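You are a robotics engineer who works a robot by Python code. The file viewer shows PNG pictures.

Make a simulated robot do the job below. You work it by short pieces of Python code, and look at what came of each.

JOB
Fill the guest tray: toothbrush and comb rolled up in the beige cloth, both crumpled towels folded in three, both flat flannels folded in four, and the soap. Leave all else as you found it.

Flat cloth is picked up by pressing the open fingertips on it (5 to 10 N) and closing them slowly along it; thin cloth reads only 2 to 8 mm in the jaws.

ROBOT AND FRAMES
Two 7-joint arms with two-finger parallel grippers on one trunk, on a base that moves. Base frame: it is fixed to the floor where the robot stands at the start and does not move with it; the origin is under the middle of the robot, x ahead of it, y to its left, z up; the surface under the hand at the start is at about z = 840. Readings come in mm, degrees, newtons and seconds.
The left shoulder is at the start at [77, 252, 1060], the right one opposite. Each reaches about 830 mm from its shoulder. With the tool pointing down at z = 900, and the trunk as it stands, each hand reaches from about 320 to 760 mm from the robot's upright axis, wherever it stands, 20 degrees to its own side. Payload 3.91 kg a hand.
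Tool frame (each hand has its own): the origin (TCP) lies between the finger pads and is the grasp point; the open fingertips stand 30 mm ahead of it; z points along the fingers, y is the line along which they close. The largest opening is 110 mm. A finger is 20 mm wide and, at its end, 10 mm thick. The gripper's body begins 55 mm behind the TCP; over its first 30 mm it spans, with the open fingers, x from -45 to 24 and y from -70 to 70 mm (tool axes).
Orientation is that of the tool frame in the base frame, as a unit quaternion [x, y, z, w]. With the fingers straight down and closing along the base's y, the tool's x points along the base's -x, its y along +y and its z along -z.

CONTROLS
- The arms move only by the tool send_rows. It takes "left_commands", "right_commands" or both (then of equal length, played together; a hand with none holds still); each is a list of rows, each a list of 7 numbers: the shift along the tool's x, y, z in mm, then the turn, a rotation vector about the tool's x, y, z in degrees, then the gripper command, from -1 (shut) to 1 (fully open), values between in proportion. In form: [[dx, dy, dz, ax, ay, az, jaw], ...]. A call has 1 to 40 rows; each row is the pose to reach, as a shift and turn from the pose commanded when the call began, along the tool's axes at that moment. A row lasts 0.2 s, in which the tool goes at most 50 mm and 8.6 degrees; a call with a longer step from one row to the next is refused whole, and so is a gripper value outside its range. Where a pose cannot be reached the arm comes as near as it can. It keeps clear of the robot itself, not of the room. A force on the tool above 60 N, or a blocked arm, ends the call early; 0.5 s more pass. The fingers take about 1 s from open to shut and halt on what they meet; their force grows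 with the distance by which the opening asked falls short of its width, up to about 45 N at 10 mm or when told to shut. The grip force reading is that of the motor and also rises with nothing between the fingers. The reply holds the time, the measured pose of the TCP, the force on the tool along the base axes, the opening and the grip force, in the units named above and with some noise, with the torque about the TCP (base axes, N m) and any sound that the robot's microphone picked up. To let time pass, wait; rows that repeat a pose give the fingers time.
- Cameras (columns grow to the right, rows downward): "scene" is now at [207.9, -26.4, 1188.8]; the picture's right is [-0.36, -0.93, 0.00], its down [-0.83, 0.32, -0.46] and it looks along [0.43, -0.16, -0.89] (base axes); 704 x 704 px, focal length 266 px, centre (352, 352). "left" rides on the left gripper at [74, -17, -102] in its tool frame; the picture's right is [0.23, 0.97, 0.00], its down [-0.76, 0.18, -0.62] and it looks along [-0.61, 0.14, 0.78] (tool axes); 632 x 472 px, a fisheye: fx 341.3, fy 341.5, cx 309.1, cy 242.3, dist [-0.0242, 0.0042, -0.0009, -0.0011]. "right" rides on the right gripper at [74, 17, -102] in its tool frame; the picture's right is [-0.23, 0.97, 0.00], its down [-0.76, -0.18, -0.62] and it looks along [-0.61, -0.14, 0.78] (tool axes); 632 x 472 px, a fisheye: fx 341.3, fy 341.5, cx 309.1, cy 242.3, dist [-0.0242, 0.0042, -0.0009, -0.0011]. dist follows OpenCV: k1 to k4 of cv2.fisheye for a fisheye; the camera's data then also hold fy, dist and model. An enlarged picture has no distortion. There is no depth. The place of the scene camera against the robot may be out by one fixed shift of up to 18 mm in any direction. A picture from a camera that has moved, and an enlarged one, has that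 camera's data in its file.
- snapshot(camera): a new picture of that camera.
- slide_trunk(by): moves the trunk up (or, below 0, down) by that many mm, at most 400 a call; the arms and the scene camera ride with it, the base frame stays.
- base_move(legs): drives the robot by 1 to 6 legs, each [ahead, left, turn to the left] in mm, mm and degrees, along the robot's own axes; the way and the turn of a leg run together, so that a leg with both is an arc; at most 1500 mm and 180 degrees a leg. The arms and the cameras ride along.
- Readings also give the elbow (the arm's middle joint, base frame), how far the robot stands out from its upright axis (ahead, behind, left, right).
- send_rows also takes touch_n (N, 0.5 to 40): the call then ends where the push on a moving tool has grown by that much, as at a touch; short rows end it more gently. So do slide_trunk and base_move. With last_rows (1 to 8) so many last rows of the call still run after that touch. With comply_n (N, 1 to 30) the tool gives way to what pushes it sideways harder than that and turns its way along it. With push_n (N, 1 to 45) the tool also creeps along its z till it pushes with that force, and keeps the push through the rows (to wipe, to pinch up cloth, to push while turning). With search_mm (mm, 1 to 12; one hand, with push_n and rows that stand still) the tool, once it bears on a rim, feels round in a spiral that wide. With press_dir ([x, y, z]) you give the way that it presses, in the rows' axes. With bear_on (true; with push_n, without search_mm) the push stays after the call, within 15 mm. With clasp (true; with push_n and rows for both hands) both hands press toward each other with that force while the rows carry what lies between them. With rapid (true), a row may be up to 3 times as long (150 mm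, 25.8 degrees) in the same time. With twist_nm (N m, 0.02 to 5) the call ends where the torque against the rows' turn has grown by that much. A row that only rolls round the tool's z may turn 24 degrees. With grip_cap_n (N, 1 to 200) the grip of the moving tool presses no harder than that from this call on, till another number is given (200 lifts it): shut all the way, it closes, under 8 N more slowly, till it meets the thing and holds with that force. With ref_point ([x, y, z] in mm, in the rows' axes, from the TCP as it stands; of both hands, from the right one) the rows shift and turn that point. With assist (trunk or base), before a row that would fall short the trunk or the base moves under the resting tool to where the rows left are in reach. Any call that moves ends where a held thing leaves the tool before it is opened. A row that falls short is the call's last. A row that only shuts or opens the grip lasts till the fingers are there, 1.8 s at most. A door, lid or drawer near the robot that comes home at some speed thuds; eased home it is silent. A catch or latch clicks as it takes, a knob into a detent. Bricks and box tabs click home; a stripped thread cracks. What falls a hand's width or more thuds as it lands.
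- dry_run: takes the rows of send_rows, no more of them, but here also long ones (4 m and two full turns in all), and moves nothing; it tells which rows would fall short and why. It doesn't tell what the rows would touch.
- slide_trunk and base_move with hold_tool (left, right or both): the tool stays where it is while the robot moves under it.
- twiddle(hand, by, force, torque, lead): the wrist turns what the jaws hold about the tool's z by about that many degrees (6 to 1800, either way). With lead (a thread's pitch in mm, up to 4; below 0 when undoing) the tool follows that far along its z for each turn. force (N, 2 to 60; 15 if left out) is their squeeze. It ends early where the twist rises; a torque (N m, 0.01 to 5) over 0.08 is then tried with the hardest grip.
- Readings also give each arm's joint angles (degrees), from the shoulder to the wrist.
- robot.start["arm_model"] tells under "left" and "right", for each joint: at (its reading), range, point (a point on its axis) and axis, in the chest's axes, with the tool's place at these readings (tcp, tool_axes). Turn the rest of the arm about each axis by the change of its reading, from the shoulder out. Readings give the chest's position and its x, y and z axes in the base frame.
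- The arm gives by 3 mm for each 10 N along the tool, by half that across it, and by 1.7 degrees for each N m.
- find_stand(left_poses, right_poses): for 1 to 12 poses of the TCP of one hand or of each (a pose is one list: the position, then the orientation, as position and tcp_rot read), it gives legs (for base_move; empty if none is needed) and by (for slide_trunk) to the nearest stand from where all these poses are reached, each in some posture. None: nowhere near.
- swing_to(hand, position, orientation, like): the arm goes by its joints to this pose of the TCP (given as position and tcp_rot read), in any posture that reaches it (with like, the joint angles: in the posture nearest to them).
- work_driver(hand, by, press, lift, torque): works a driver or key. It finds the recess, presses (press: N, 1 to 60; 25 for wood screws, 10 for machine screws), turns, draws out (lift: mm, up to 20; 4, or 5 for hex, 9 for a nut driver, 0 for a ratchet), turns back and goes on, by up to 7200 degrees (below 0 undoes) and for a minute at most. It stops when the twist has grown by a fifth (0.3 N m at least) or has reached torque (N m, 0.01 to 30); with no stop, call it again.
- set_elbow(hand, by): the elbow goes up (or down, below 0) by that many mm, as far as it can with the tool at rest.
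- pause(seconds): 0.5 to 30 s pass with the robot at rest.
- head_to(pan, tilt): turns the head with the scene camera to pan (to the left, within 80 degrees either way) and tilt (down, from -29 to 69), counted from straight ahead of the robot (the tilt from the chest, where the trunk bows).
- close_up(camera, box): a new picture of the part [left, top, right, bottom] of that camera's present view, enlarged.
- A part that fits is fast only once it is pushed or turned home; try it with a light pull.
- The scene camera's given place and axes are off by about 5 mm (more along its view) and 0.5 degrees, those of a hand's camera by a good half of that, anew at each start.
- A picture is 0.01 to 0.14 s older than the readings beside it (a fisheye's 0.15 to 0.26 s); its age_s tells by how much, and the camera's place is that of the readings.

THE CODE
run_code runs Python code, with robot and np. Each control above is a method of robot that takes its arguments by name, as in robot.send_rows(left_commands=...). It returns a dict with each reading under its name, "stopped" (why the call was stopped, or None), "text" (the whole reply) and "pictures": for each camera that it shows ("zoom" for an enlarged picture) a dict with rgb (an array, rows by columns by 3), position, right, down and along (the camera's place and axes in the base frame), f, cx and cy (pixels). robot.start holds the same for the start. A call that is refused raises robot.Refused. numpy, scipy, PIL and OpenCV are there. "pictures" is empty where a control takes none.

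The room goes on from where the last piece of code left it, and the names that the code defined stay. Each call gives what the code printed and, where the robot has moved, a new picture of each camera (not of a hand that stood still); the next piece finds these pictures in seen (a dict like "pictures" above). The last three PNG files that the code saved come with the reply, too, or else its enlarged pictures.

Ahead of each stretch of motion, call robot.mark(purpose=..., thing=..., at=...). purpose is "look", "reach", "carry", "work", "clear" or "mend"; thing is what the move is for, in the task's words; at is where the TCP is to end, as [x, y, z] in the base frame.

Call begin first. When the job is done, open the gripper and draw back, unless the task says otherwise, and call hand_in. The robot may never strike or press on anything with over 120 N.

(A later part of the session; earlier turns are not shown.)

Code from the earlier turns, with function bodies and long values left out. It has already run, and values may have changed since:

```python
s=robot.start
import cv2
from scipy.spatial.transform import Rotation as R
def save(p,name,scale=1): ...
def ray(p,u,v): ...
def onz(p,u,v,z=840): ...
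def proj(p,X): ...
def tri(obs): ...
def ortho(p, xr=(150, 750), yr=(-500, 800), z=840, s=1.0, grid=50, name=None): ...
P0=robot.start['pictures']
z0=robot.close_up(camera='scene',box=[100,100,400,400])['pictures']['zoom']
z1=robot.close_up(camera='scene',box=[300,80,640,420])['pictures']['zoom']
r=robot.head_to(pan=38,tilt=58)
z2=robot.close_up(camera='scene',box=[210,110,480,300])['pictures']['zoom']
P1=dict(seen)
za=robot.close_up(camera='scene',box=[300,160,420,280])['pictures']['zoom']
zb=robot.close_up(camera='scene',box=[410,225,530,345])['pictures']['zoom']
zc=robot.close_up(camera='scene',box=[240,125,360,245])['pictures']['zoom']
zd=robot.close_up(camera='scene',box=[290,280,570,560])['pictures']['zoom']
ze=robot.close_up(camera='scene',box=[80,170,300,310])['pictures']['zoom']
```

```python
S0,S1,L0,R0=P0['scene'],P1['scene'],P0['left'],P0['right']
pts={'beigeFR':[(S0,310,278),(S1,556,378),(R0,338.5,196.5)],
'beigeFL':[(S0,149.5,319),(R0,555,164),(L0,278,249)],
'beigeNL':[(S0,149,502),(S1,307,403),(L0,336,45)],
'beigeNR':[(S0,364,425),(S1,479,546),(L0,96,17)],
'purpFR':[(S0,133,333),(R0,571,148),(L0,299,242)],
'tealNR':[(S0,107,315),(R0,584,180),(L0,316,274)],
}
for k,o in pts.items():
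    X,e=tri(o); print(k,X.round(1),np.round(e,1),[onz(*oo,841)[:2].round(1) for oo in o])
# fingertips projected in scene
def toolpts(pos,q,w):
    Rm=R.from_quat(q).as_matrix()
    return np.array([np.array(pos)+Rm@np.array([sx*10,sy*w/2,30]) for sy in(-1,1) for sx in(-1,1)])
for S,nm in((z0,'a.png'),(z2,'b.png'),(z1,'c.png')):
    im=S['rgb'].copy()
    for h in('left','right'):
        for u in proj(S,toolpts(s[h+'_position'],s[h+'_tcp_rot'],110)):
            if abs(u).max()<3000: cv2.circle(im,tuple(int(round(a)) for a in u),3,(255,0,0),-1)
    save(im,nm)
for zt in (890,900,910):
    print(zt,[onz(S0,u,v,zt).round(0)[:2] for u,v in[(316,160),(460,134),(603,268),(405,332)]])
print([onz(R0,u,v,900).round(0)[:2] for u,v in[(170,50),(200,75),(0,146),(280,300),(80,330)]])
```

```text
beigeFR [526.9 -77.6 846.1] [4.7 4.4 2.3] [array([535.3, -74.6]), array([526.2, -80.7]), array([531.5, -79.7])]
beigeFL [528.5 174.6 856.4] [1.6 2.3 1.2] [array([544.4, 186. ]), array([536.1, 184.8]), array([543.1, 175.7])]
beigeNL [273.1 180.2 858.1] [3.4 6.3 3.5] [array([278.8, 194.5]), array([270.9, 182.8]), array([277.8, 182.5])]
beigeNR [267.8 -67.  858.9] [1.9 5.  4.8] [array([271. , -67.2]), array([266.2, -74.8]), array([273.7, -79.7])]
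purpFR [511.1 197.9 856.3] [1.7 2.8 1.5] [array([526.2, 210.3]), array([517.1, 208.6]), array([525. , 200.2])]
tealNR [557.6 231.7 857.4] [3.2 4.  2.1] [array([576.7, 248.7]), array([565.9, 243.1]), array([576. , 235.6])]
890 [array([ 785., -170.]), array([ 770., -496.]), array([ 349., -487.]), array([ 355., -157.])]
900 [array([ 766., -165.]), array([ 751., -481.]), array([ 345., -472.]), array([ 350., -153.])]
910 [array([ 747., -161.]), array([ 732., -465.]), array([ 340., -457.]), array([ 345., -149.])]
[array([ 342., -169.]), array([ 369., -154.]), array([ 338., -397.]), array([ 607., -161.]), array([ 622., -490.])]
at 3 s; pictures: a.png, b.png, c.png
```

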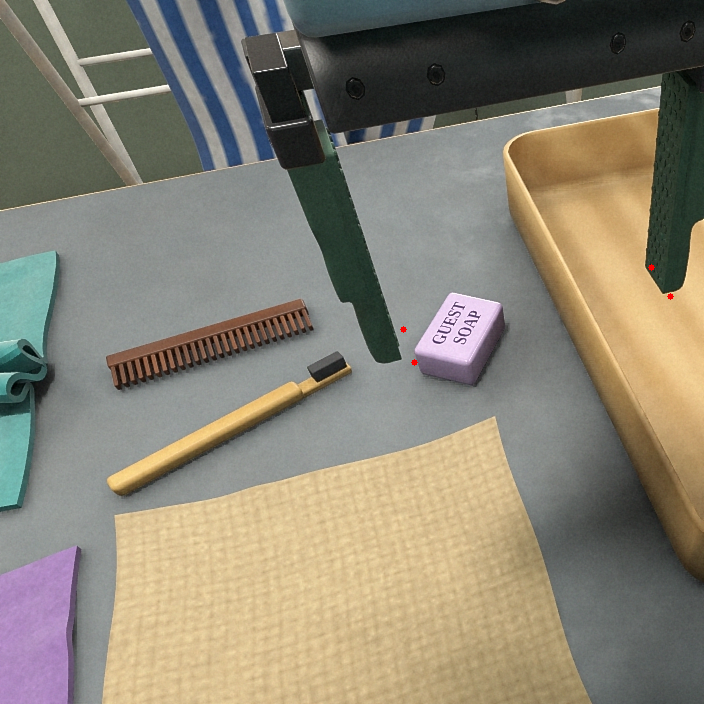

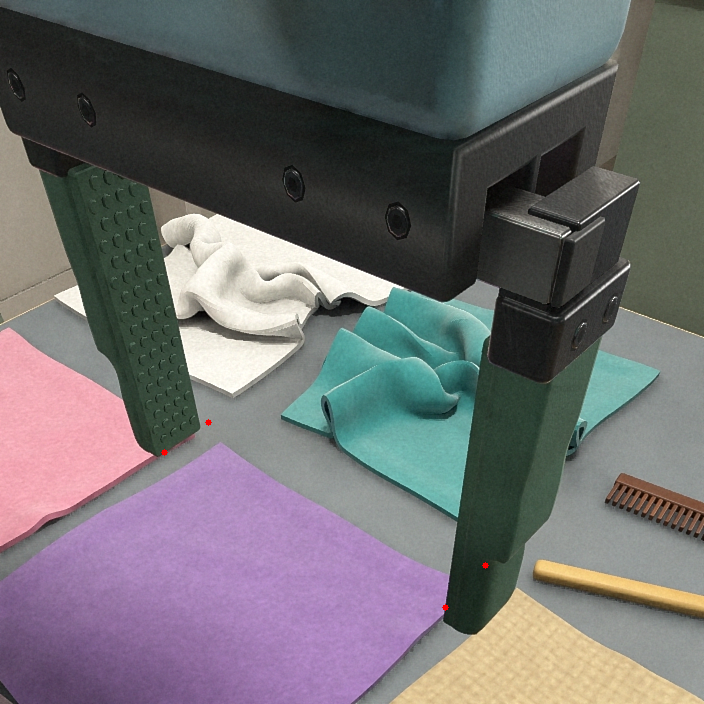

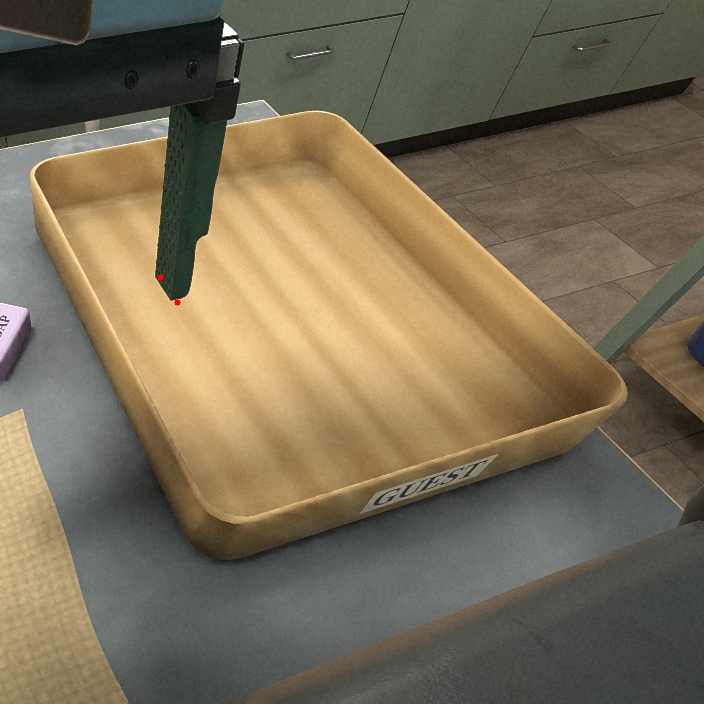

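```python
from scipy.ndimage import gaussian_filter1d, map_coordinates, gaussian_filter
def trace(cam,A,B,z=845,half=14,step=0.5,chan=lambda c:c[...,0]-c[...,2]):
    A=np.array(A,float);B=np.array(B,float);L=np.linalg.norm(B-A);t=(B-A)/L;n=np.array([-t[1],t[0]])
    ss=np.arange(0,L,step); out=np.full(len(ss),np.nan); best=np.full(len(ss),1e9)
    for c in np.arange(25,L+20,55):
        uv=proj(cam,[*(A+t*min(c,L)),z]); b=[int(uv[0]-59),int(uv[1]-59),int(uv[0]+59),int(uv[1]+59)]
        zz=robot.close_up(camera='scene',box=b)['pictures']['zoom']
        g=gaussian_filter(chan(zz['rgb'].astype(float)),0.8)
        ds=np.arange(-half,half,0.05)
        for i,sv in enumerate(ss):
            if abs(sv-c)>best[i] or abs(sv-c)>40: continue
            P=A+t*sv+ds[:,None]*n; u=proj(zz,np.c_[P,np.full(len(P),z)])
            v=map_coordinates(g,[u[:,1],u[:,0]],order=1,mode='nearest')
            d=abs(gaussian_filter1d(v,5,order=1)); out[i]=ds[d.argmax()];best[i]=abs(sv-c)
    return ss,out
def plot(curves,name,W=1300,H=260):
    im=np.full((H*len(curves),W,3),255,np.uint8)
    for k,(x,y) in enumerate(curves):
        lo,hi=np.nanpercentile(y,1),np.nanpercentile(y,99); m=(hi-lo)*.1
        for g in range(0,270,10): cv2.line(im,(int(g*4.8),k*H),(int(g*4.8),k*H+H),(200,200,200) if g%50 else (120,120,120),1)
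        p=np.c_[x*4.8,k*H+H-np.clip((y-lo+m)/(hi-lo+2*m),0,1)*H].astype(np.int32)
        cv2.polylines(im,[p],False,(200,0,0),1,cv2.LINE_AA)
    save(im,name)
cs=[]
for A,B in(((269,-73),(522,-77)),((522,-78),(527,165)),((273,186),(470,184))):
    x,y=trace(S1,A,B); cs+= [(x,y),(x,gaussian_filter1d(y,4,order=1))]
plot(cs,'a.png',H=190)
```

```text
at 3 s; pictures: a.png
```

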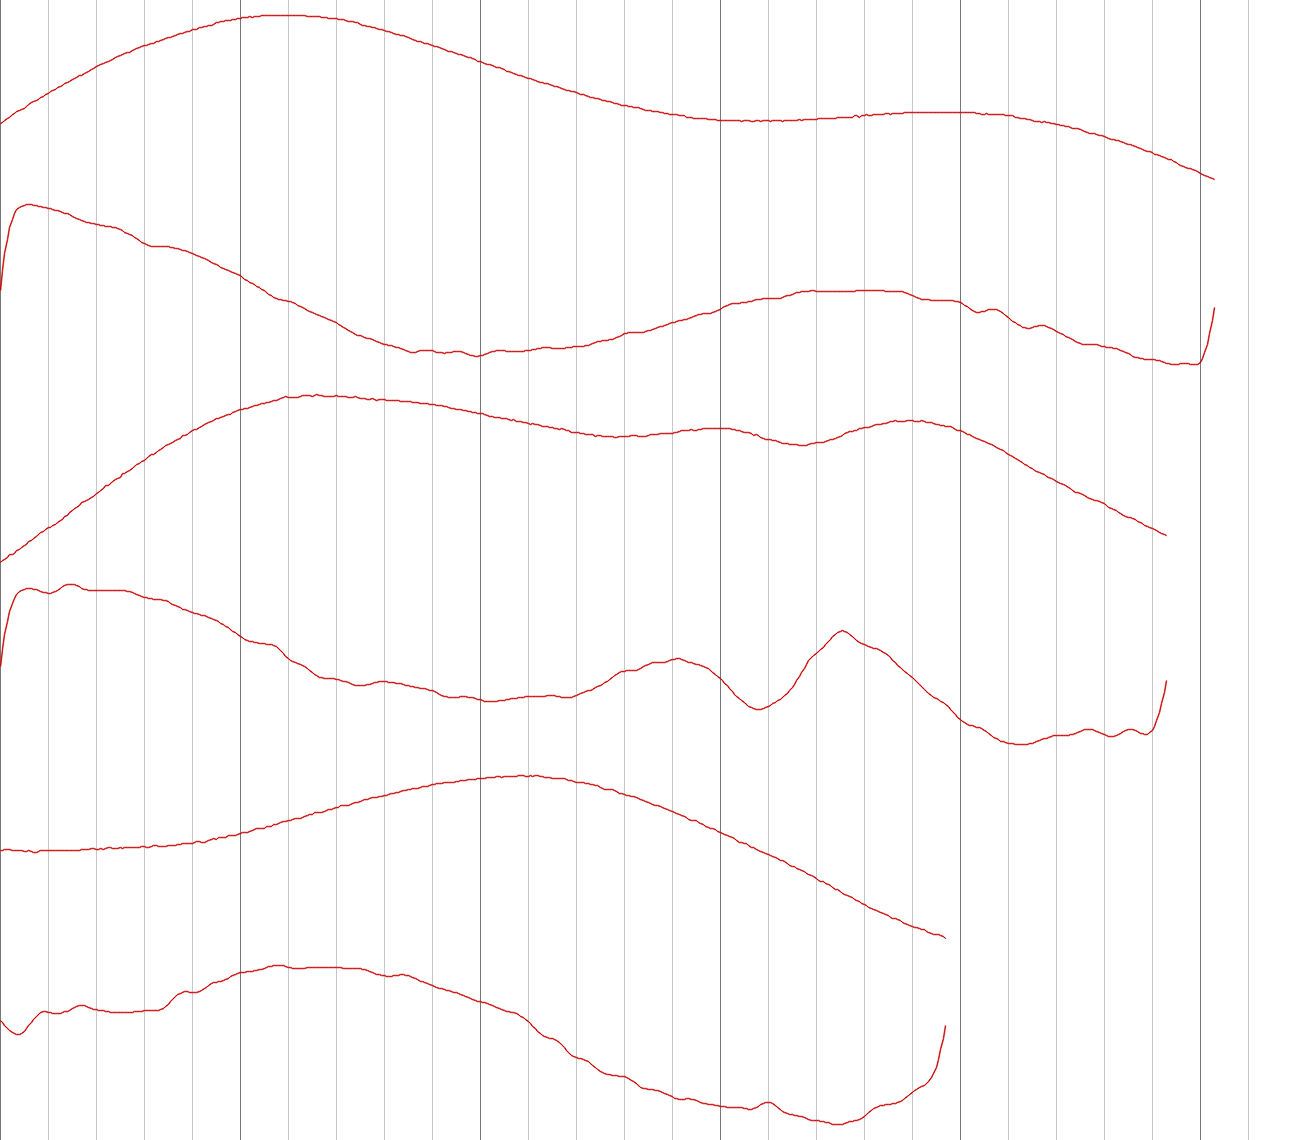

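```python
from scipy.interpolate import PchipInterpolator
from scipy.spatial.transform import Slerp
RD=R.from_quat([0,1,0,0])
def ori(yaw=0,ty=0,tx=0):
    # yaw about z; ty>0: body of the hand leans to +x; tx>0: body leans to -y
    return R.from_euler('y',ty,degrees=True)*R.from_euler('x',tx,degrees=True)*R.from_euler('z',yaw,degrees=True)*RD
def jaw(w): return float(np.clip(w/55.-1,-1,1))
ST={'r':None}; CMD={}; W={'left':110,'right':110}
def sync(r,hands=('left','right')):
    ST['r']=r
    for h in hands: CMD[h]=(np.array(r[h+'_position'],float),R.from_quat(r[h+'_tcp_rot']))
def tip(h): return CMD[h][0]+CMD[h][1].apply([0,0,30])
def T(p,o,w): # waypoint by fingertip point
    return (np.array(p,float)-o.apply([0,0,30]),o,w)
def build(wps,v=36,wv=7.5,ease=True,n=None):
    hs=list(wps); K=len(wps[hs[0]])
    seq={h:[(CMD[h][0],CMD[h][1],W[h])]+[(np.array(p,float),o,w) for p,o,w in wps[h]] for h in hs}
    vs=v if isinstance(v,(list,tuple)) else [v]*K
    c=[0]
    for k in range(K):
        c.append(c[-1]+max(max(np.linalg.norm(seq[h][k+1][0]-seq[h][k][0])/vs[k],np.degrees((seq[h][k].__getitem__(1).inv()*seq[h][k+1][1]).magnitude())/wv,abs(seq[h][k+1][2]-seq[h][k][2])/25,0.3) for h in hs))
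    N=n or int(np.ceil(c[-1]+(1.2 if ease else 0)))
    while True:
        sp=np.ones(N)
        if ease and N>=4: sp[0]=sp[-1]=0.4; sp[1]=sp[-2]=0.85
        t=np.minimum(np.cumsum(sp)/sp.sum()*c[-1],c[-1]); out={};ok=True
        for h in hs:
            P=PchipInterpolator(c,np.array([a[0] for a in seq[h]]))(t)
            O=Slerp(c,R.concatenate([a[1] for a in seq[h]]))(t)
            J=np.interp(t,c,[a[2] for a in seq[h]])
            out[h]=[(P[i],O[i],J[i]) for i in range(N)]
            pp=[seq[h][0]]+out[h]
            for a,b in zip(pp,pp[1:]):
                if np.linalg.norm(a[0]-b[0])>48 or np.degrees((a[1].inv()*b[1]).magnitude())>8.3: ok=False
        if ok: return out
        N+=1
def rows(h,ps):
    p0,o0=CMD[h]
    return [[*map(float,o0.inv().apply(p-p0)),*map(float,(o0.inv()*o).as_rotvec(degrees=True)),jaw(w)] for p,o,w in ps]
def brief(r,hands=('left','right')):
    for h in hands:
        o=R.from_quat(r[h+'_tcp_rot'])
        print(h,'tcp',r[h+'_position'],'tip',(np.array(r[h+'_position'])+o.apply([0,0,30])).round(1),'F',r[h+'_contact_force'],'w',r[h+'_width'],'gf',r[h+'_finger_force'],'j',r[h+'_joint angles'])
    extra=[l for l in r['text'].split('\n') if not any(l.startswith(k) for k in('left_','right_','trunk travel','stands out','chest','head pan','robot x','time_s'))]
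    print('t',r['time_s'],'stopped',r['stopped'],'base',r['robot x, y, heading'],'chest',r['chest position'],extra)
def play(ps,quiet=False,**kw):
    hs=list(ps); N=len(ps[hs[0]]); nch=int(np.ceil(N/40)); cuts=np.linspace(0,N,nch+1).astype(int)
    for i,j in zip(cuts,cuts[1:]):
        r=robot.send_rows(**{h+'_commands':rows(h,ps[h][i:j]) for h in hs},**kw); ST['r']=r
        for h in hs:
            p,o,w=ps[h][j-1]; W[h]=w
            if r['stopped'] or 'push_n' in kw or np.linalg.norm(np.array(r[h+'_position'])-p)>5: sync(r,(h,))
            else: CMD[h]=(np.array(p,float),o)
        if r['stopped']: break
    if not quiet: brief(r,hs)
    return r
def go(v=36,wv=7.5,ease=True,n=None,kw={},**wps): return play(build(wps,v,wv,ease,n),**kw)
def dry(**wps):
    r=robot.dry_run(**{h+'_commands':rows(h,[(np.array(p,float),o,w) for p,o,w in wps[h]]) for h in wps}); print(r['text']); return r
sync(r)
dry(right=[T((672,103,930),ori(-85),60),T((672,103,842),ori(-85),60),T((454,55,930),ori(-90),60),T((454,55,845),ori(-90),60)])
dry(right=[T((520,-50,900),ori(0,40),60),T((520,-50,842),ori(0,40),60),T((440,-50,865),ori(0,-45),60)],left=[T((520,160,900),ori(0,40),60),T((520,160,842),ori(0,40),60),T((440,160,865),ori(0,-45),60)])
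dry(right=[T((285,-50,900),ori(0),60),T((285,-50,842),ori(0),60)],left=[T((285,160,900),ori(0),60),T((285,160,842),ori(0),60)])
print('tray floor',[onz(z1,u,v,848).round(0)[:2] for u,v in[(55,208),(160,186),(310,161),(335,172),(570,405)]])
```

```text
right hand would fall short: row 1, 2, 3 (row 1: the arm would meet the robot's body; short by 85.0 mm and 22.0 degrees; another posture of the arm reaches the last pose; with assist the robot looks for a place from which the rows are in reach)
left hand would fall short: row 3 (row 3: joint 4 at its end (1 is at the shoulder); short by 12.0 mm and 8.0 degrees; the last pose is in reach with the trunk moved by 100.0 mm; with assist the robot looks for a place from which the rows are in reach)
left hand would fall short: row 1, 2 (row 1: the arm would meet the robot's body; short by 102.0 mm and 0.0 degrees; the last pose is in reach with the trunk moved by 100.0 mm; with assist the robot looks for a place from which the rows are in reach)
tray floor [array([ 782., -188.]), array([ 780., -306.]), array([ 764., -483.]), array([ 735., -497.]), array([ 373., -495.])]
at 3 s; pictures: scene
```

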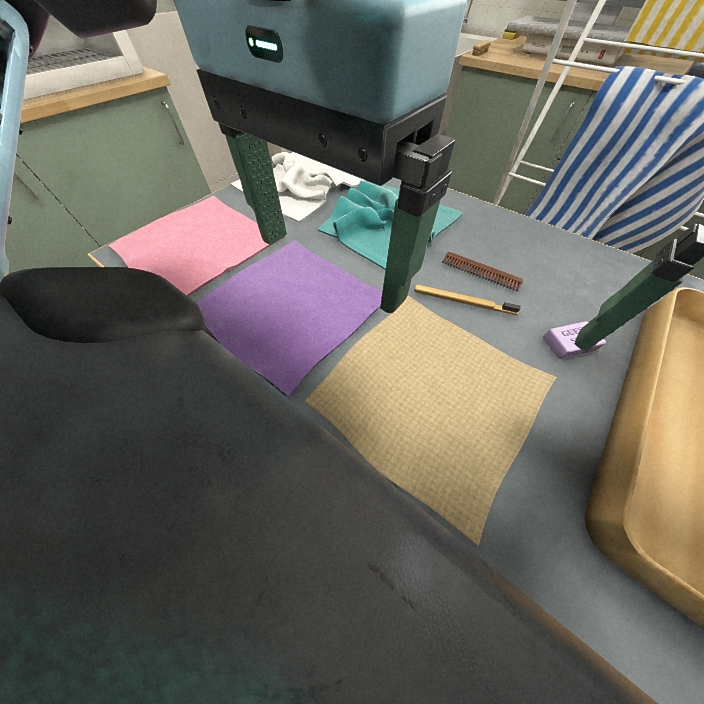

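```python
for yw in (95,-85):
    print('left',yw); dry(left=[T((672,103,930),ori(yw),60),T((672,103,842),ori(yw),60),T((454,55,930),ori(yw-5),60),T((454,55,845),ori(yw-5),60)])
for yw in (95,-85):
    print('right',yw); dry(right=[T((672,103,930),ori(yw),60),T((672,103,842),ori(yw),60),T((454,55,930),ori(yw-5),60),T((454,55,845),ori(yw-5),60)],left=[T((400,330,1050),ori(0),60)]*4)
def pose(t): return [*map(float,t[0]),*map(float,t[1].as_quat())]
r=robot.find_stand(left_poses=[pose(T((672,103,842),ori(95),0)),pose(T((285,160,842),ori(0,-30),0)),pose(T((520,160,842),ori(0,40),0)),pose(T((440,160,865),ori(0,-45),0))],
  right_poses=[pose(T((285,-50,842),ori(0,-30),0)),pose(T((520,-50,842),ori(0,40),0)),pose(T((440,-50,865),ori(0,-45),0))]);print(r['text'])
```

```text
left 95
every row is in reach
left -85
every row is in reach
right 95
right hand would fall short: row 1, 2, 3, 4 (row 1: joint 7 at its end (1 is at the shoulder); short by 134.0 mm and 40.0 degrees; another posture of the arm reaches the last pose; with assist the robot looks for a place from which the rows are in reach)
right -85
right hand would fall short: row 1, 2, 3 (row 1: the arm would meet the robot's body; short by 85.0 mm and 22.0 degrees; another posture of the arm reaches the last pose; with assist the robot looks for a place from which the rows are in reach)
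legs: None
by: None
at 3 s; pictures: scene
```

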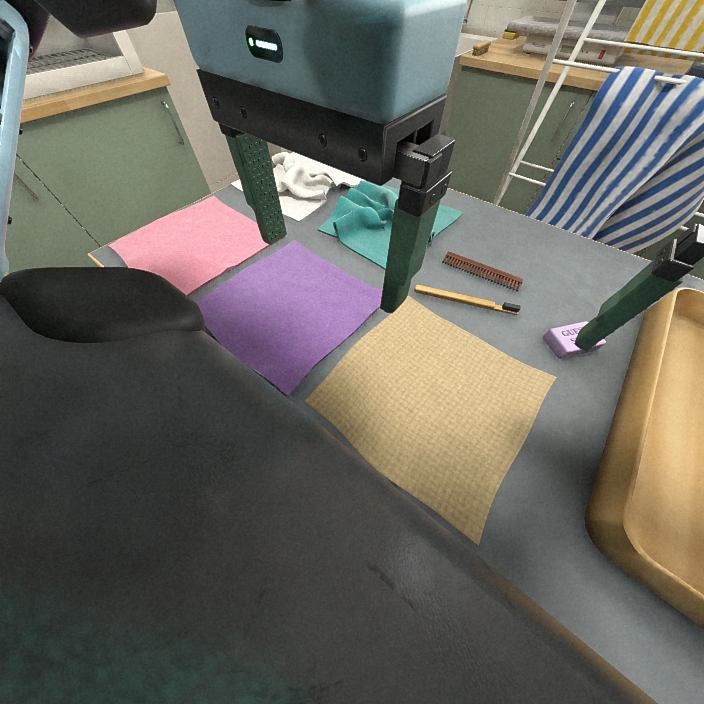

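```python
robot.mark(purpose='reach',thing='comb',at=[674,103,872])
r=go(left=[T((520,170,1010),ori(50),85),T((672,103,905),ori(95),58)])
zz=robot.close_up(camera='scene',box=[420,200,540,320])['pictures']['zoom']
L1=robot.snapshot(camera='left')['pictures']['left']
save(zz,'a.png')
ortho(L1,xr=(540,780),yr=(-60,260),z=848,s=3,grid=20,name='b.png')
```

```text
left tcp [671.5, 102.6, 935.5] tip [671.4 102.8 905.5] F [-0.2, 0.1, -0.3] w 57.2 gf 0.1 j [132.7, 6.4, -101.6, 43.7, 104.4, -90.6, 131.3]
t 6.1 stopped None base [0.7, -0.3, -0.1] chest [60.2, 0.1, 1071.7] ["left joints allow a turn about the tool's z of: [300.0, -40.0]"]
at 6 s; pictures: scene, left, a.png, b.png
```

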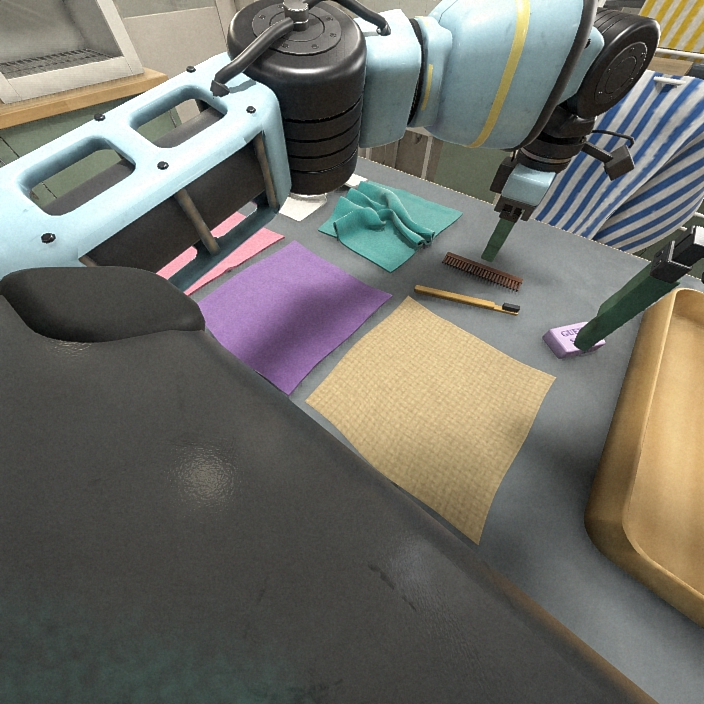

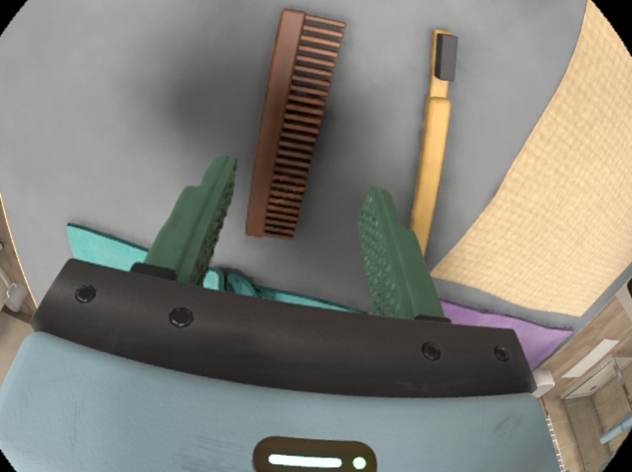

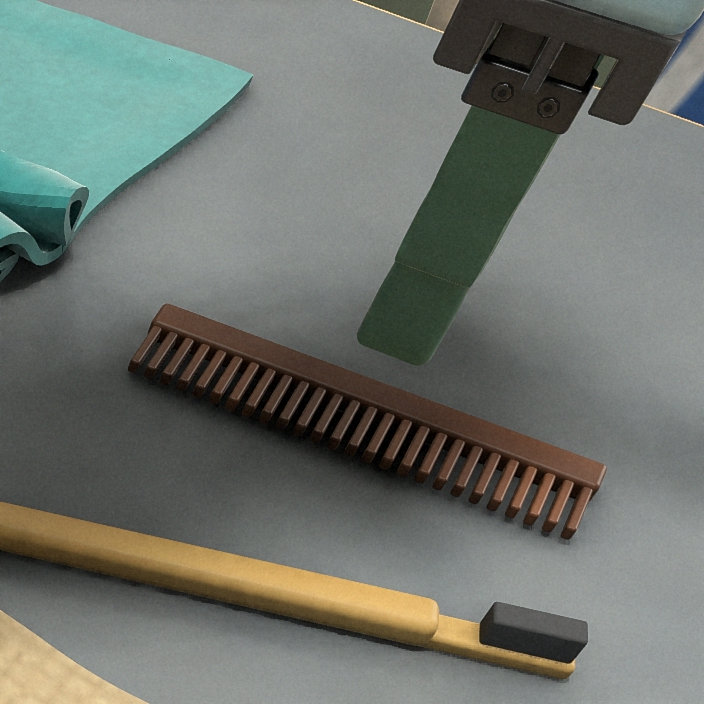

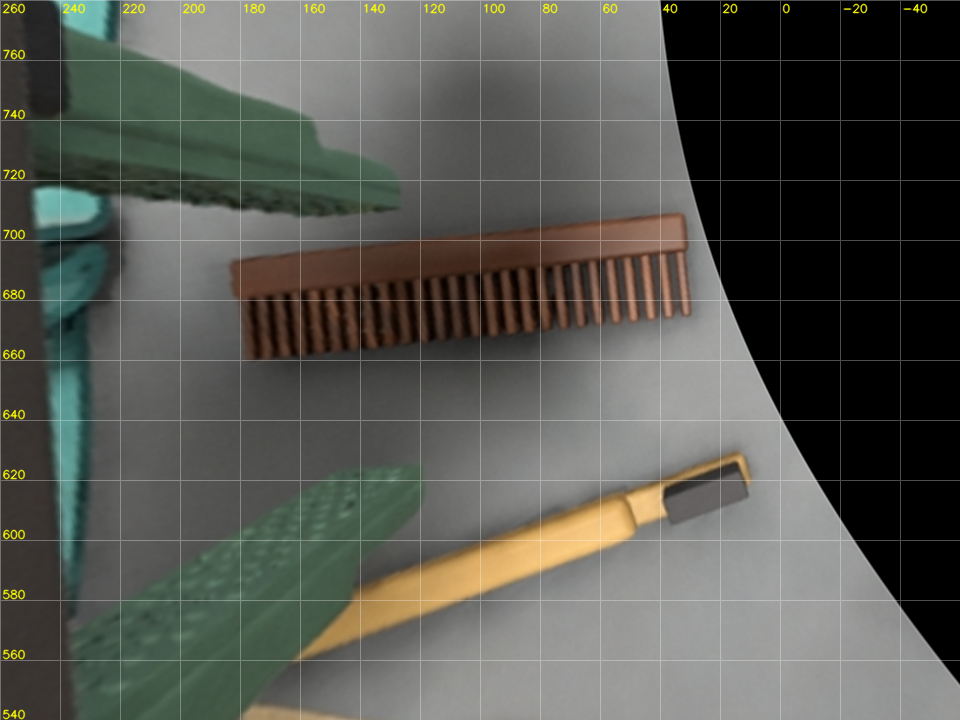

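```python
print(proj(L1,toolpts(r['left_position'],r['left_tcp_rot'],57.2)).round(1))
o=ori(96)
go(left=[T((683,106,880),o,58),T((683,106,858),o,58)],v=22)
r=go(left=[T((683,106,832),o,58)],v=4,ease=False,kw=dict(touch_n=2.5))
```

```text
[[243.1 194.8]
 [249.1 155.5]
 [363.1 218.1]
 [376.8 182.3]]
left tcp [682.7, 105.3, 888.1] tip [682.7 105.4 858.1] F [-0.1, 0.0, 0.0] w 57.2 gf 0.1 j [127.7, 4.5, -101.6, 38.6, 102.0, -87.5, 129.1]
t 7.4 stopped None base [0.7, -0.3, -0.1] chest [60.2, 0.1, 1071.7] ["left joints allow a turn about the tool's z of: [300.0, -40.0]"]
left tcp [682.7, 105.3, 875.2] tip [682.7 105.4 845.2] F [0.1, 0.0, 0.0] w 57.2 gf 0.1 j [126.5, 4.6, -101.5, 38.8, 101.1, -86.5, 129.3]
t 8.9 stopped stopped in row 5 (left hand): the force on the tool changed by as much as was asked; the commanded pose now lies on the row's line, as far along as the tool got base [0.7, -0.3, -0.1] chest [60.1, 0.1, 1071.7] ["left joints allow a turn about the tool's z of: [300.0, -40.0]", "stopped in row 5 (left hand): the force on the tool changed by as much as was asked; the commanded pose now lies on the row's line, as far along as the tool got"]
at 9 s; pictures: scene, left
```

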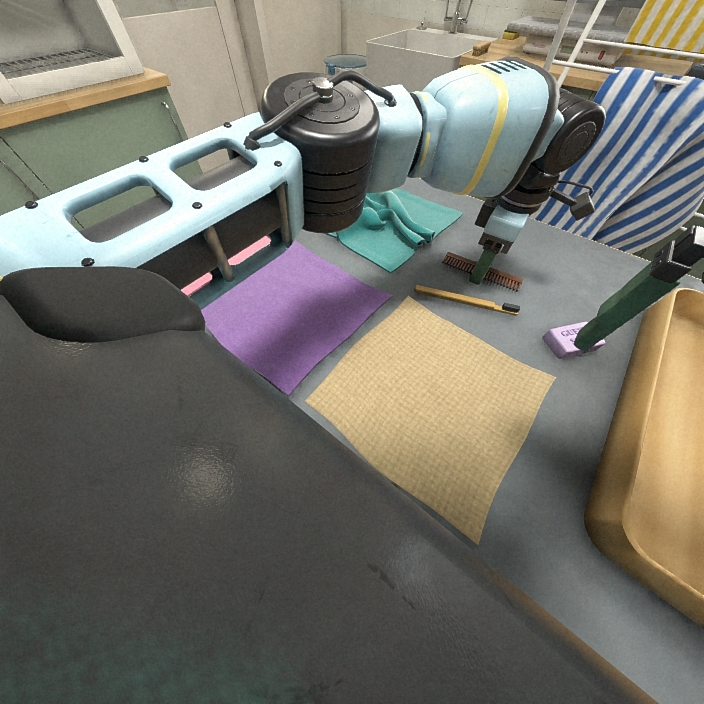

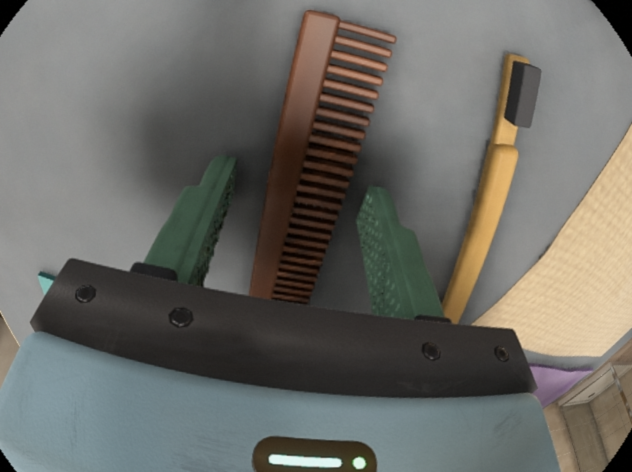

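```python
p=tip('left')
r=go(left=[T(p,ori(96),20)],n=3,ease=False,kw=dict(grip_cap_n=15))
r=go(left=[T(p,ori(96),20)],n=2,ease=False)
assert 27<r['left_width']<38
robot.mark(purpose='carry',thing='comb',at=[455,52,879])
r=go(left=[T(p+[0,0,30],ori(96),20),T((570,80,900),ori(93),20),T((457,53,878),ori(91),20),T((455,52,856),ori(91),20)],v=[20,36,36,18])
L2=robot.snapshot(camera='left')['pictures']['left']
ortho(L2,xr=(340,580),yr=(-110,210),z=848,s=3,grid=20,name='b.png')
```

```text
left tcp [682.8, 105.8, 875.3] tip [682.9 105.8 845.3] F [-0.3, -0.1, 0.0] w 42.2 gf 0.4 j [126.5, 5.1, -101.3, 39.7, 101.1, -86.0, 129.8]
t 10.0 stopped None base [0.7, -0.3, -0.1] chest [60.2, 0.2, 1071.7] ["left joints allow a turn about the tool's z of: [300.0, -40.0]"]
left tcp [682.8, 105.7, 875.4] tip [682.9 105.7 845.4] F [0.0, 0.1, -0.1] w 33.4 gf 12.2 j [126.5, 5.1, -101.3, 39.7, 101.0, -86.1, 129.7]
t 10.8 stopped None base [0.7, -0.3, -0.1] chest [60.2, 0.1, 1071.7] ["left joints allow a turn about the tool's z of: [300.0, -40.0]"]
left tcp [455.1, 52.6, 885.1] tip [455.2  52.5 855.1] F [0.0, 0.0, -0.4] w 33.1 gf 13.2 j [143.6, 19.9, -111.8, 107.7, 105.3, -70.8, 172.7]
t 13.4 stopped None base [0.7, -0.3, -0.1] chest [60.1, 0.0, 1071.6] ["left joints allow a turn about the tool's z of: [340.0, 0.0]"]
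at 13 s; pictures: scene, left, b.png
```

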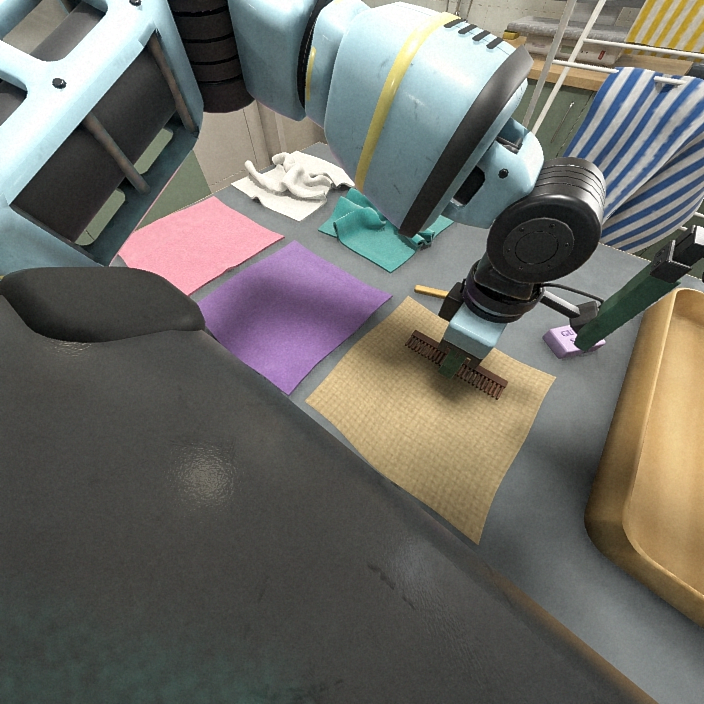

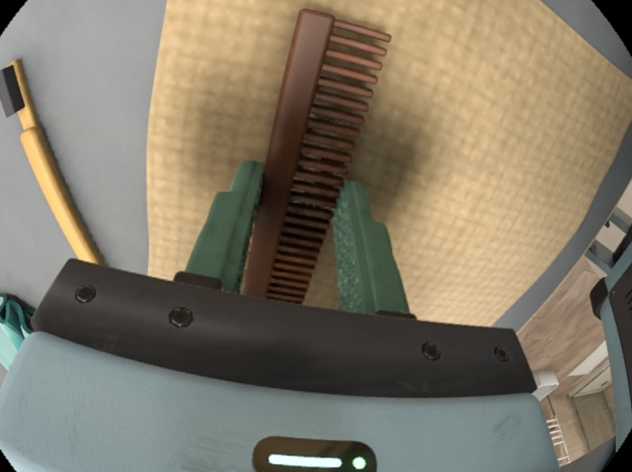

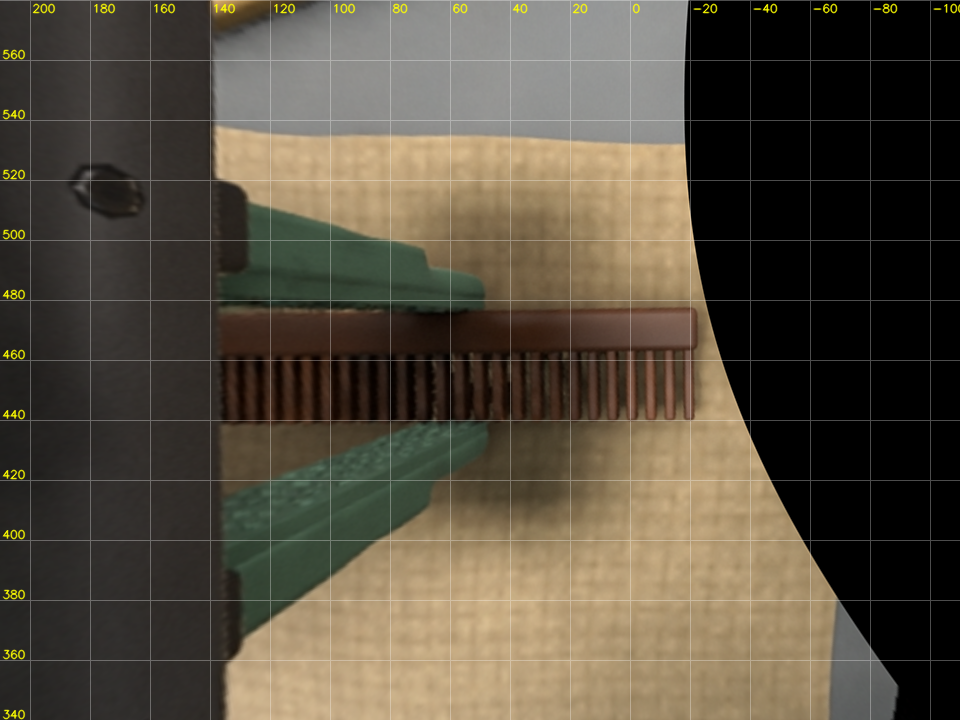

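```python
r=go(left=[T((455,52,844),ori(90.5),20)],v=3,ease=False,kw=dict(touch_n=1.5))
p=tip('left')
robot.mark(purpose='clear',thing='comb',at=[455,52,905])
r=go(left=[T(p+[0,0,1],ori(90.5),46)],n=2,ease=False)
robot.mark(purpose='reach',thing='toothbrush',at=[593,92,876])
r=go(left=[T(p+[2,0,28],ori(90.5),46),T((540,78,898),ori(102),46),T((592,92,878),ori(109),44)],v=[20,36,25])
L3=robot.snapshot(camera='left')['pictures']['left']
ortho(L3,xr=(420,680),yr=(-110,210),z=853,s=3,grid=20,name='b.png')
```

```text
left tcp [454.7, 52.6, 875.2] tip [454.9  52.5 845.2] F [-0.2, 0.6, 0.4] w 33.1 gf 13.2 j [142.5, 19.7, -112.3, 107.8, 104.0, -70.2, 172.7]
t 15.0 stopped stopped in row 4 (left hand): the force on the tool changed by as much as was asked; the commanded pose now lies on the row's line, as far along as the tool got base [0.7, -0.3, -0.1] chest [60.2, 0.1, 1071.5] ["left joints allow a turn about the tool's z of: [340.0, 0.0]", "stopped in row 4 (left hand): the force on the tool changed by as much as was asked; the commanded pose now lies on the row's line, as far along as the tool got"]
left tcp [455.5, 52.0, 876.4] tip [455.5  52.1 846.4] F [0.0, 0.3, -0.4] w 46.1 gf 0.0 j [142.5, 19.3, -112.1, 107.3, 104.5, -70.7, 172.4]
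t 15.6 stopped None base [0.7, -0.3, -0.1] chest [60.3, 0.1, 1071.5] ["left joints allow a turn about the tool's z of: [340.0, 0.0]"]
left tcp [592.7, 91.8, 907.2] tip [592.7  91.8 877.2] F [-0.1, 0.3, -0.2] w 43.2 gf 0.1 j [139.4, 16.9, -111.4, 76.1, 110.2, -78.7, 163.1]
t 17.7 stopped None base [0.7, -0.3, -0.1] chest [60.1, 0.2, 1071.8] ["left joints allow a turn about the tool's z of: [330.0, -10.0]"]
at 18 s; pictures: scene, left, b.png
```

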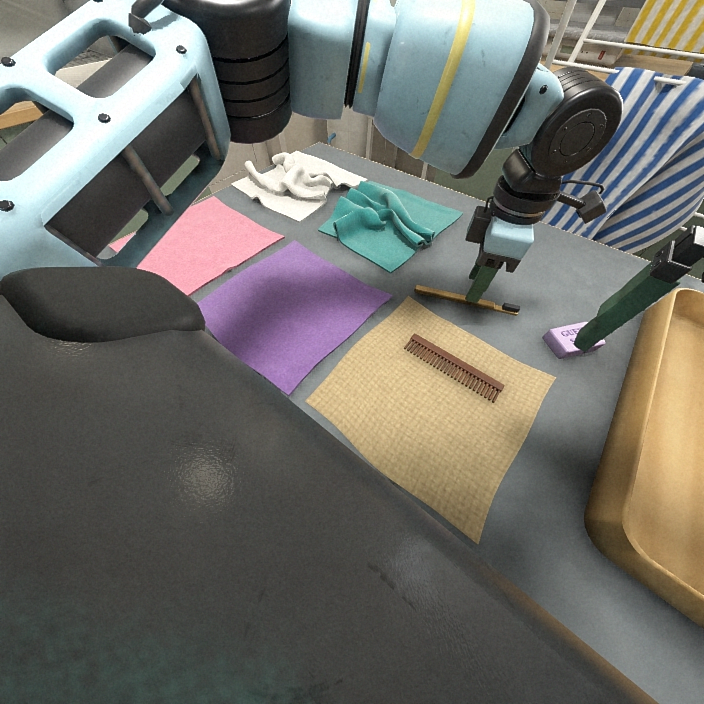

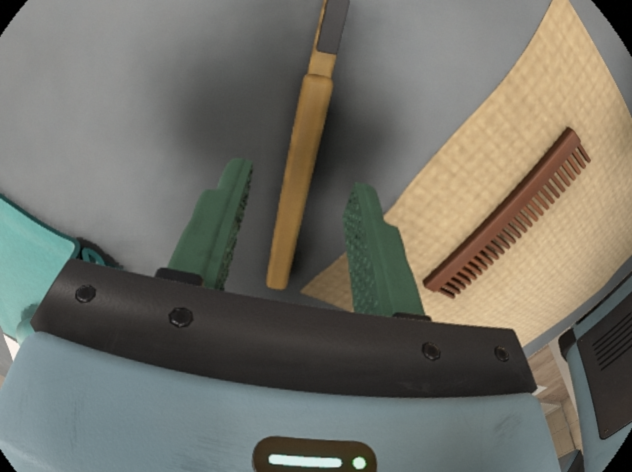

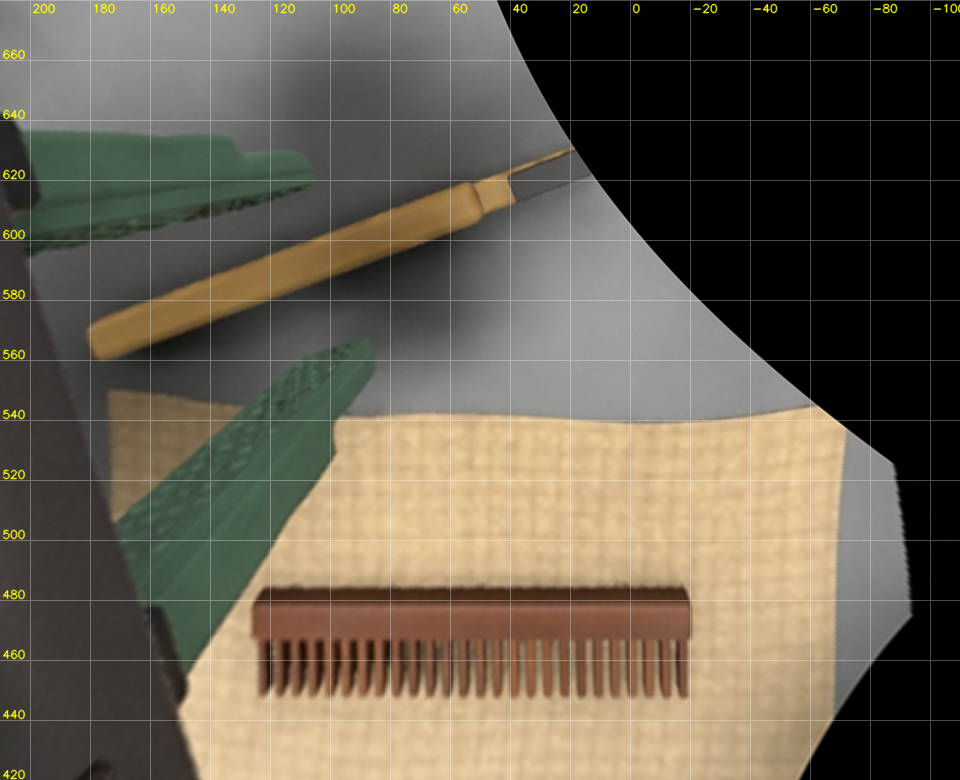

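```python
o=ori(110)
go(left=[T((595,94,846),o,34)],v=12)
r=go(left=[T((595,94,846),o,0)],n=1,ease=False)
r=go(left=[T((595,94,846),o,0)],n=1,ease=False)
assert 8<r['left_width']<20
robot.mark(purpose='carry',thing='toothbrush',at=[453,52,883])
r=go(left=[T((592,93,880),o,0),T((520,70,895),ori(99),0),T((455,53,880),ori(90.5),0),T((453,52,862),ori(90.5),0)],v=[22,36,36,16])
r=go(left=[T((453,52,849),ori(90.5),0)],v=3,ease=False,kw=dict(touch_n=1.5))
```

```text
left tcp [595.3, 94.1, 876.1] tip [595.3  94.1 846.1] F [0.0, -0.1, 0.0] w 34.1 gf 0.1 j [137.4, 16.4, -113.8, 75.8, 109.5, -75.5, 163.7]
t 18.9 stopped None base [0.7, -0.3, -0.1] chest [60.2, 0.0, 1071.2] ["left joints allow a turn about the tool's z of: [330.0, -10.0]"]
left tcp [595.4, 94.2, 875.5] tip [595.4  94.2 845.5] F [-0.3, -0.1, -0.1] w 13.3 gf 11.8 j [137.3, 16.4, -113.8, 75.8, 109.4, -75.4, 163.7]
t 20.6 stopped None base [0.7, -0.3, -0.1] chest [60.3, 0.1, 1071.2] ["left joints allow a turn about the tool's z of: [330.0, -10.0]"]
left tcp [595.4, 94.1, 875.5] tip [595.4  94.1 845.5] F [-0.3, -0.1, -0.2] w 13.3 gf 12.6 j [137.3, 16.4, -113.8, 75.8, 109.4, -75.4, 163.7]
t 20.9 stopped None base [0.7, -0.3, -0.1] chest [60.3, 0.1, 1071.2] ["left joints allow a turn about the tool's z of: [330.0, -10.0]"]
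left tcp [453.2, 52.1, 891.8] tip [453.2  52.2 861.8] F [0.1, -0.1, -0.1] w 13.3 gf 12.4 j [143.4, 20.0, -110.5, 107.6, 105.9, -72.5, 172.0]
t 22.9 stopped None base [0.7, -0.3, -0.1] chest [60.2, 0.1, 1071.7] ["left joints allow a turn about the tool's z of: [340.0, 0.0]"]
left tcp [453.7, 52.2, 882.4] tip [453.7  52.2 852.4] F [-0.3, 0.2, 0.0] w 13.3 gf 11.9 j [142.4, 19.8, -111.0, 107.6, 104.7, -71.8, 172.3]
t 24.5 stopped stopped in row 5 (left hand): the force on the tool changed by as much as was asked; the commanded pose now lies on the row's line, as far along as the tool got base [0.7, -0.3, -0.1] chest [60.1, 0.1, 1071.7] ["left joints allow a turn about the tool's z of: [340.0, 0.0]", "stopped in row 5 (left hand): the force on the tool changed by as much as was asked; the commanded pose now lies on the row's line, as far along as the tool got"]
at 25 s; pictures: scene, left
```

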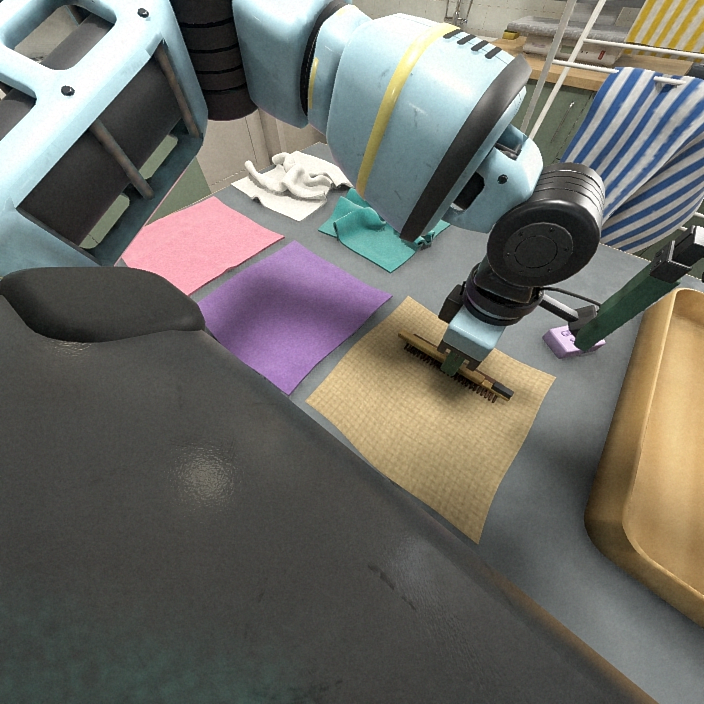

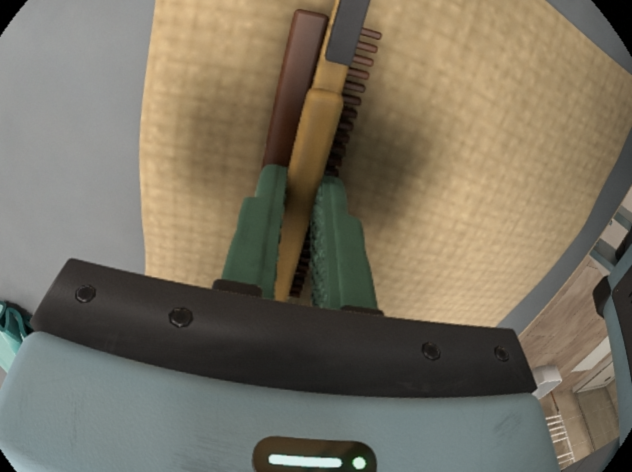

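```python
def sh(ws,d): return [(p+np.array([d[0],d[1],0]),o,w) for p,o,w in ws]
def both(seq,yc=52):
    L=[T((x,yc+dy,z),ori(0,t),w) for x,dy,z,t,w in seq]; Rr=[T((x,yc-dy,z),ori(0,t),w) for x,dy,z,t,w in seq]
    return L,Rr
for bx in (-50,-80,-110):
  for t0 in (25,15):
    seq=[(528,110,900,t0,45),(528,110,845,t0,45),(528,90,845,t0,0),(490,90,900,-10,0),(425,90,855,-48,0),(400,110,900,-30,45),(283,110,900,0,45),(283,110,845,0,45),(283,90,845,0,0),(430,90,1010,0,0),(570,90,850,0,0)]
    L,Rr=both(seq); print(bx,t0); dry(left=sh(L,(-bx,-52)),right=sh(Rr,(-bx,-52)))
```

```text
-50 25
every row is in reach
-50 15
every row is in reach
-80 25
every row is in reach
-80 15
every row is in reach
-110 25
left hand would fall short: row 1, 2, 3 (row 1: the arm is stretched; short by 23.0 mm and 9.0 degrees; another posture of the arm reaches the last pose; with assist the robot looks for a place from which the rows are in reach)
right hand would fall short: row 1, 2, 3 (row 1: the arm is stretched; short by 25.0 mm and 2.0 degrees; another posture of the arm reaches the last pose; with assist the robot looks for a place from which the rows are in reach)
-110 15
every row is in reach
at 25 s; pictures: scene
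```

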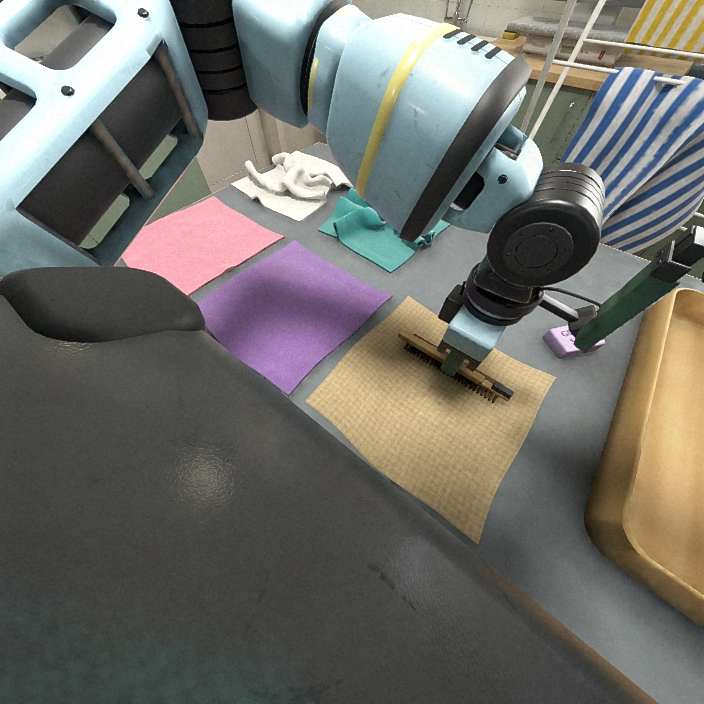

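```python
p=tip('left')
robot.mark(purpose='clear',thing='toothbrush',at=[455,52,915])
go(left=[T(p+[0,0,1],ori(90.5),28)],n=2,ease=False,kw=dict(grip_cap_n=200,quiet=True))
robot.mark(purpose='reach',thing='beige cloth',at=[540,162,950])
pr=tip('right')
r=go(left=[T(p+[2,0,35],ori(90),30),T((540,95,925),ori(40,8),40),T((600,110,925),ori(0,22),45)],
     right=[T(pr+[8,-8,-2],ori(0),100),T((520,-120,975),ori(0,8),70),T((600,-110,925),ori(0,22),45)],v=[20,36,36])
r=robot.base_move(legs=[[-75,52,0]]); sync(r); brief(r)
r=robot.head_to(pan=0,tilt=60); sync(r)
def snap(c): return robot.snapshot(camera=c)['pictures'][c]
def zoom(c,box): return robot.close_up(camera=c,box=[int(b) for b in box])['pictures']['zoom']
S2,L4,R4=snap('scene'),snap('left'),snap('right')
ortho(L4,xr=(380,620),yr=(-110,260),z=846,s=2.5,grid=20,name='a.png')
ortho(R4,xr=(380,620),yr=(-160,210),z=846,s=2.5,grid=20,name='b.png')
ortho(S2,xr=(220,620),yr=(-160,260),z=846,s=2,grid=20,name='c.png')
```

```text
left tcp [611.2, 109.7, 952.2] tip [599.8 109.7 924.4] F [-0.2, -0.1, -0.1] w 44.3 gf 0.2 j [131.1, 4.4, -98.0, 37.0, 113.5, -111.3, 34.6]
right tcp [610.7, -109.7, 953.1] tip [ 599.4 -109.7  925.3] F [-0.6, -0.4, 0.0] w 46.5 gf 0.0 j [130.9, 4.8, -96.8, 37.7, -67.4, 111.4, -144.6]
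t 28.8 stopped None base [0.7, -0.3, -0.1] chest [60.1, 0.1, 1071.9] ["left joints allow a turn about the tool's z of: [200.0, -140.0]", "right joints allow a turn about the tool's z of: [330.0, -20.0]"]
left tcp [535.5, 162.6, 953.0] tip [524.2 162.6 925.2] F [-0.5, 0.2, -0.1] w 44.3 gf 0.1 j [131.2, 4.4, -98.0, 37.0, 113.5, -111.2, 34.8]
right tcp [535.6, -56.4, 953.3] tip [524.4 -56.4 925.5] F [-0.7, -0.2, 0.1] w 46.5 gf 0.0 j [130.9, 4.8, -96.8, 37.6, -67.4, 111.4, -144.6]
t 30.2 stopped None base [-72.8, 49.9, -0.1] chest [-15.4, 52.1, 1071.8] []
at 32 s; pictures: scene, right, left, a.png, b.png, c.png
```

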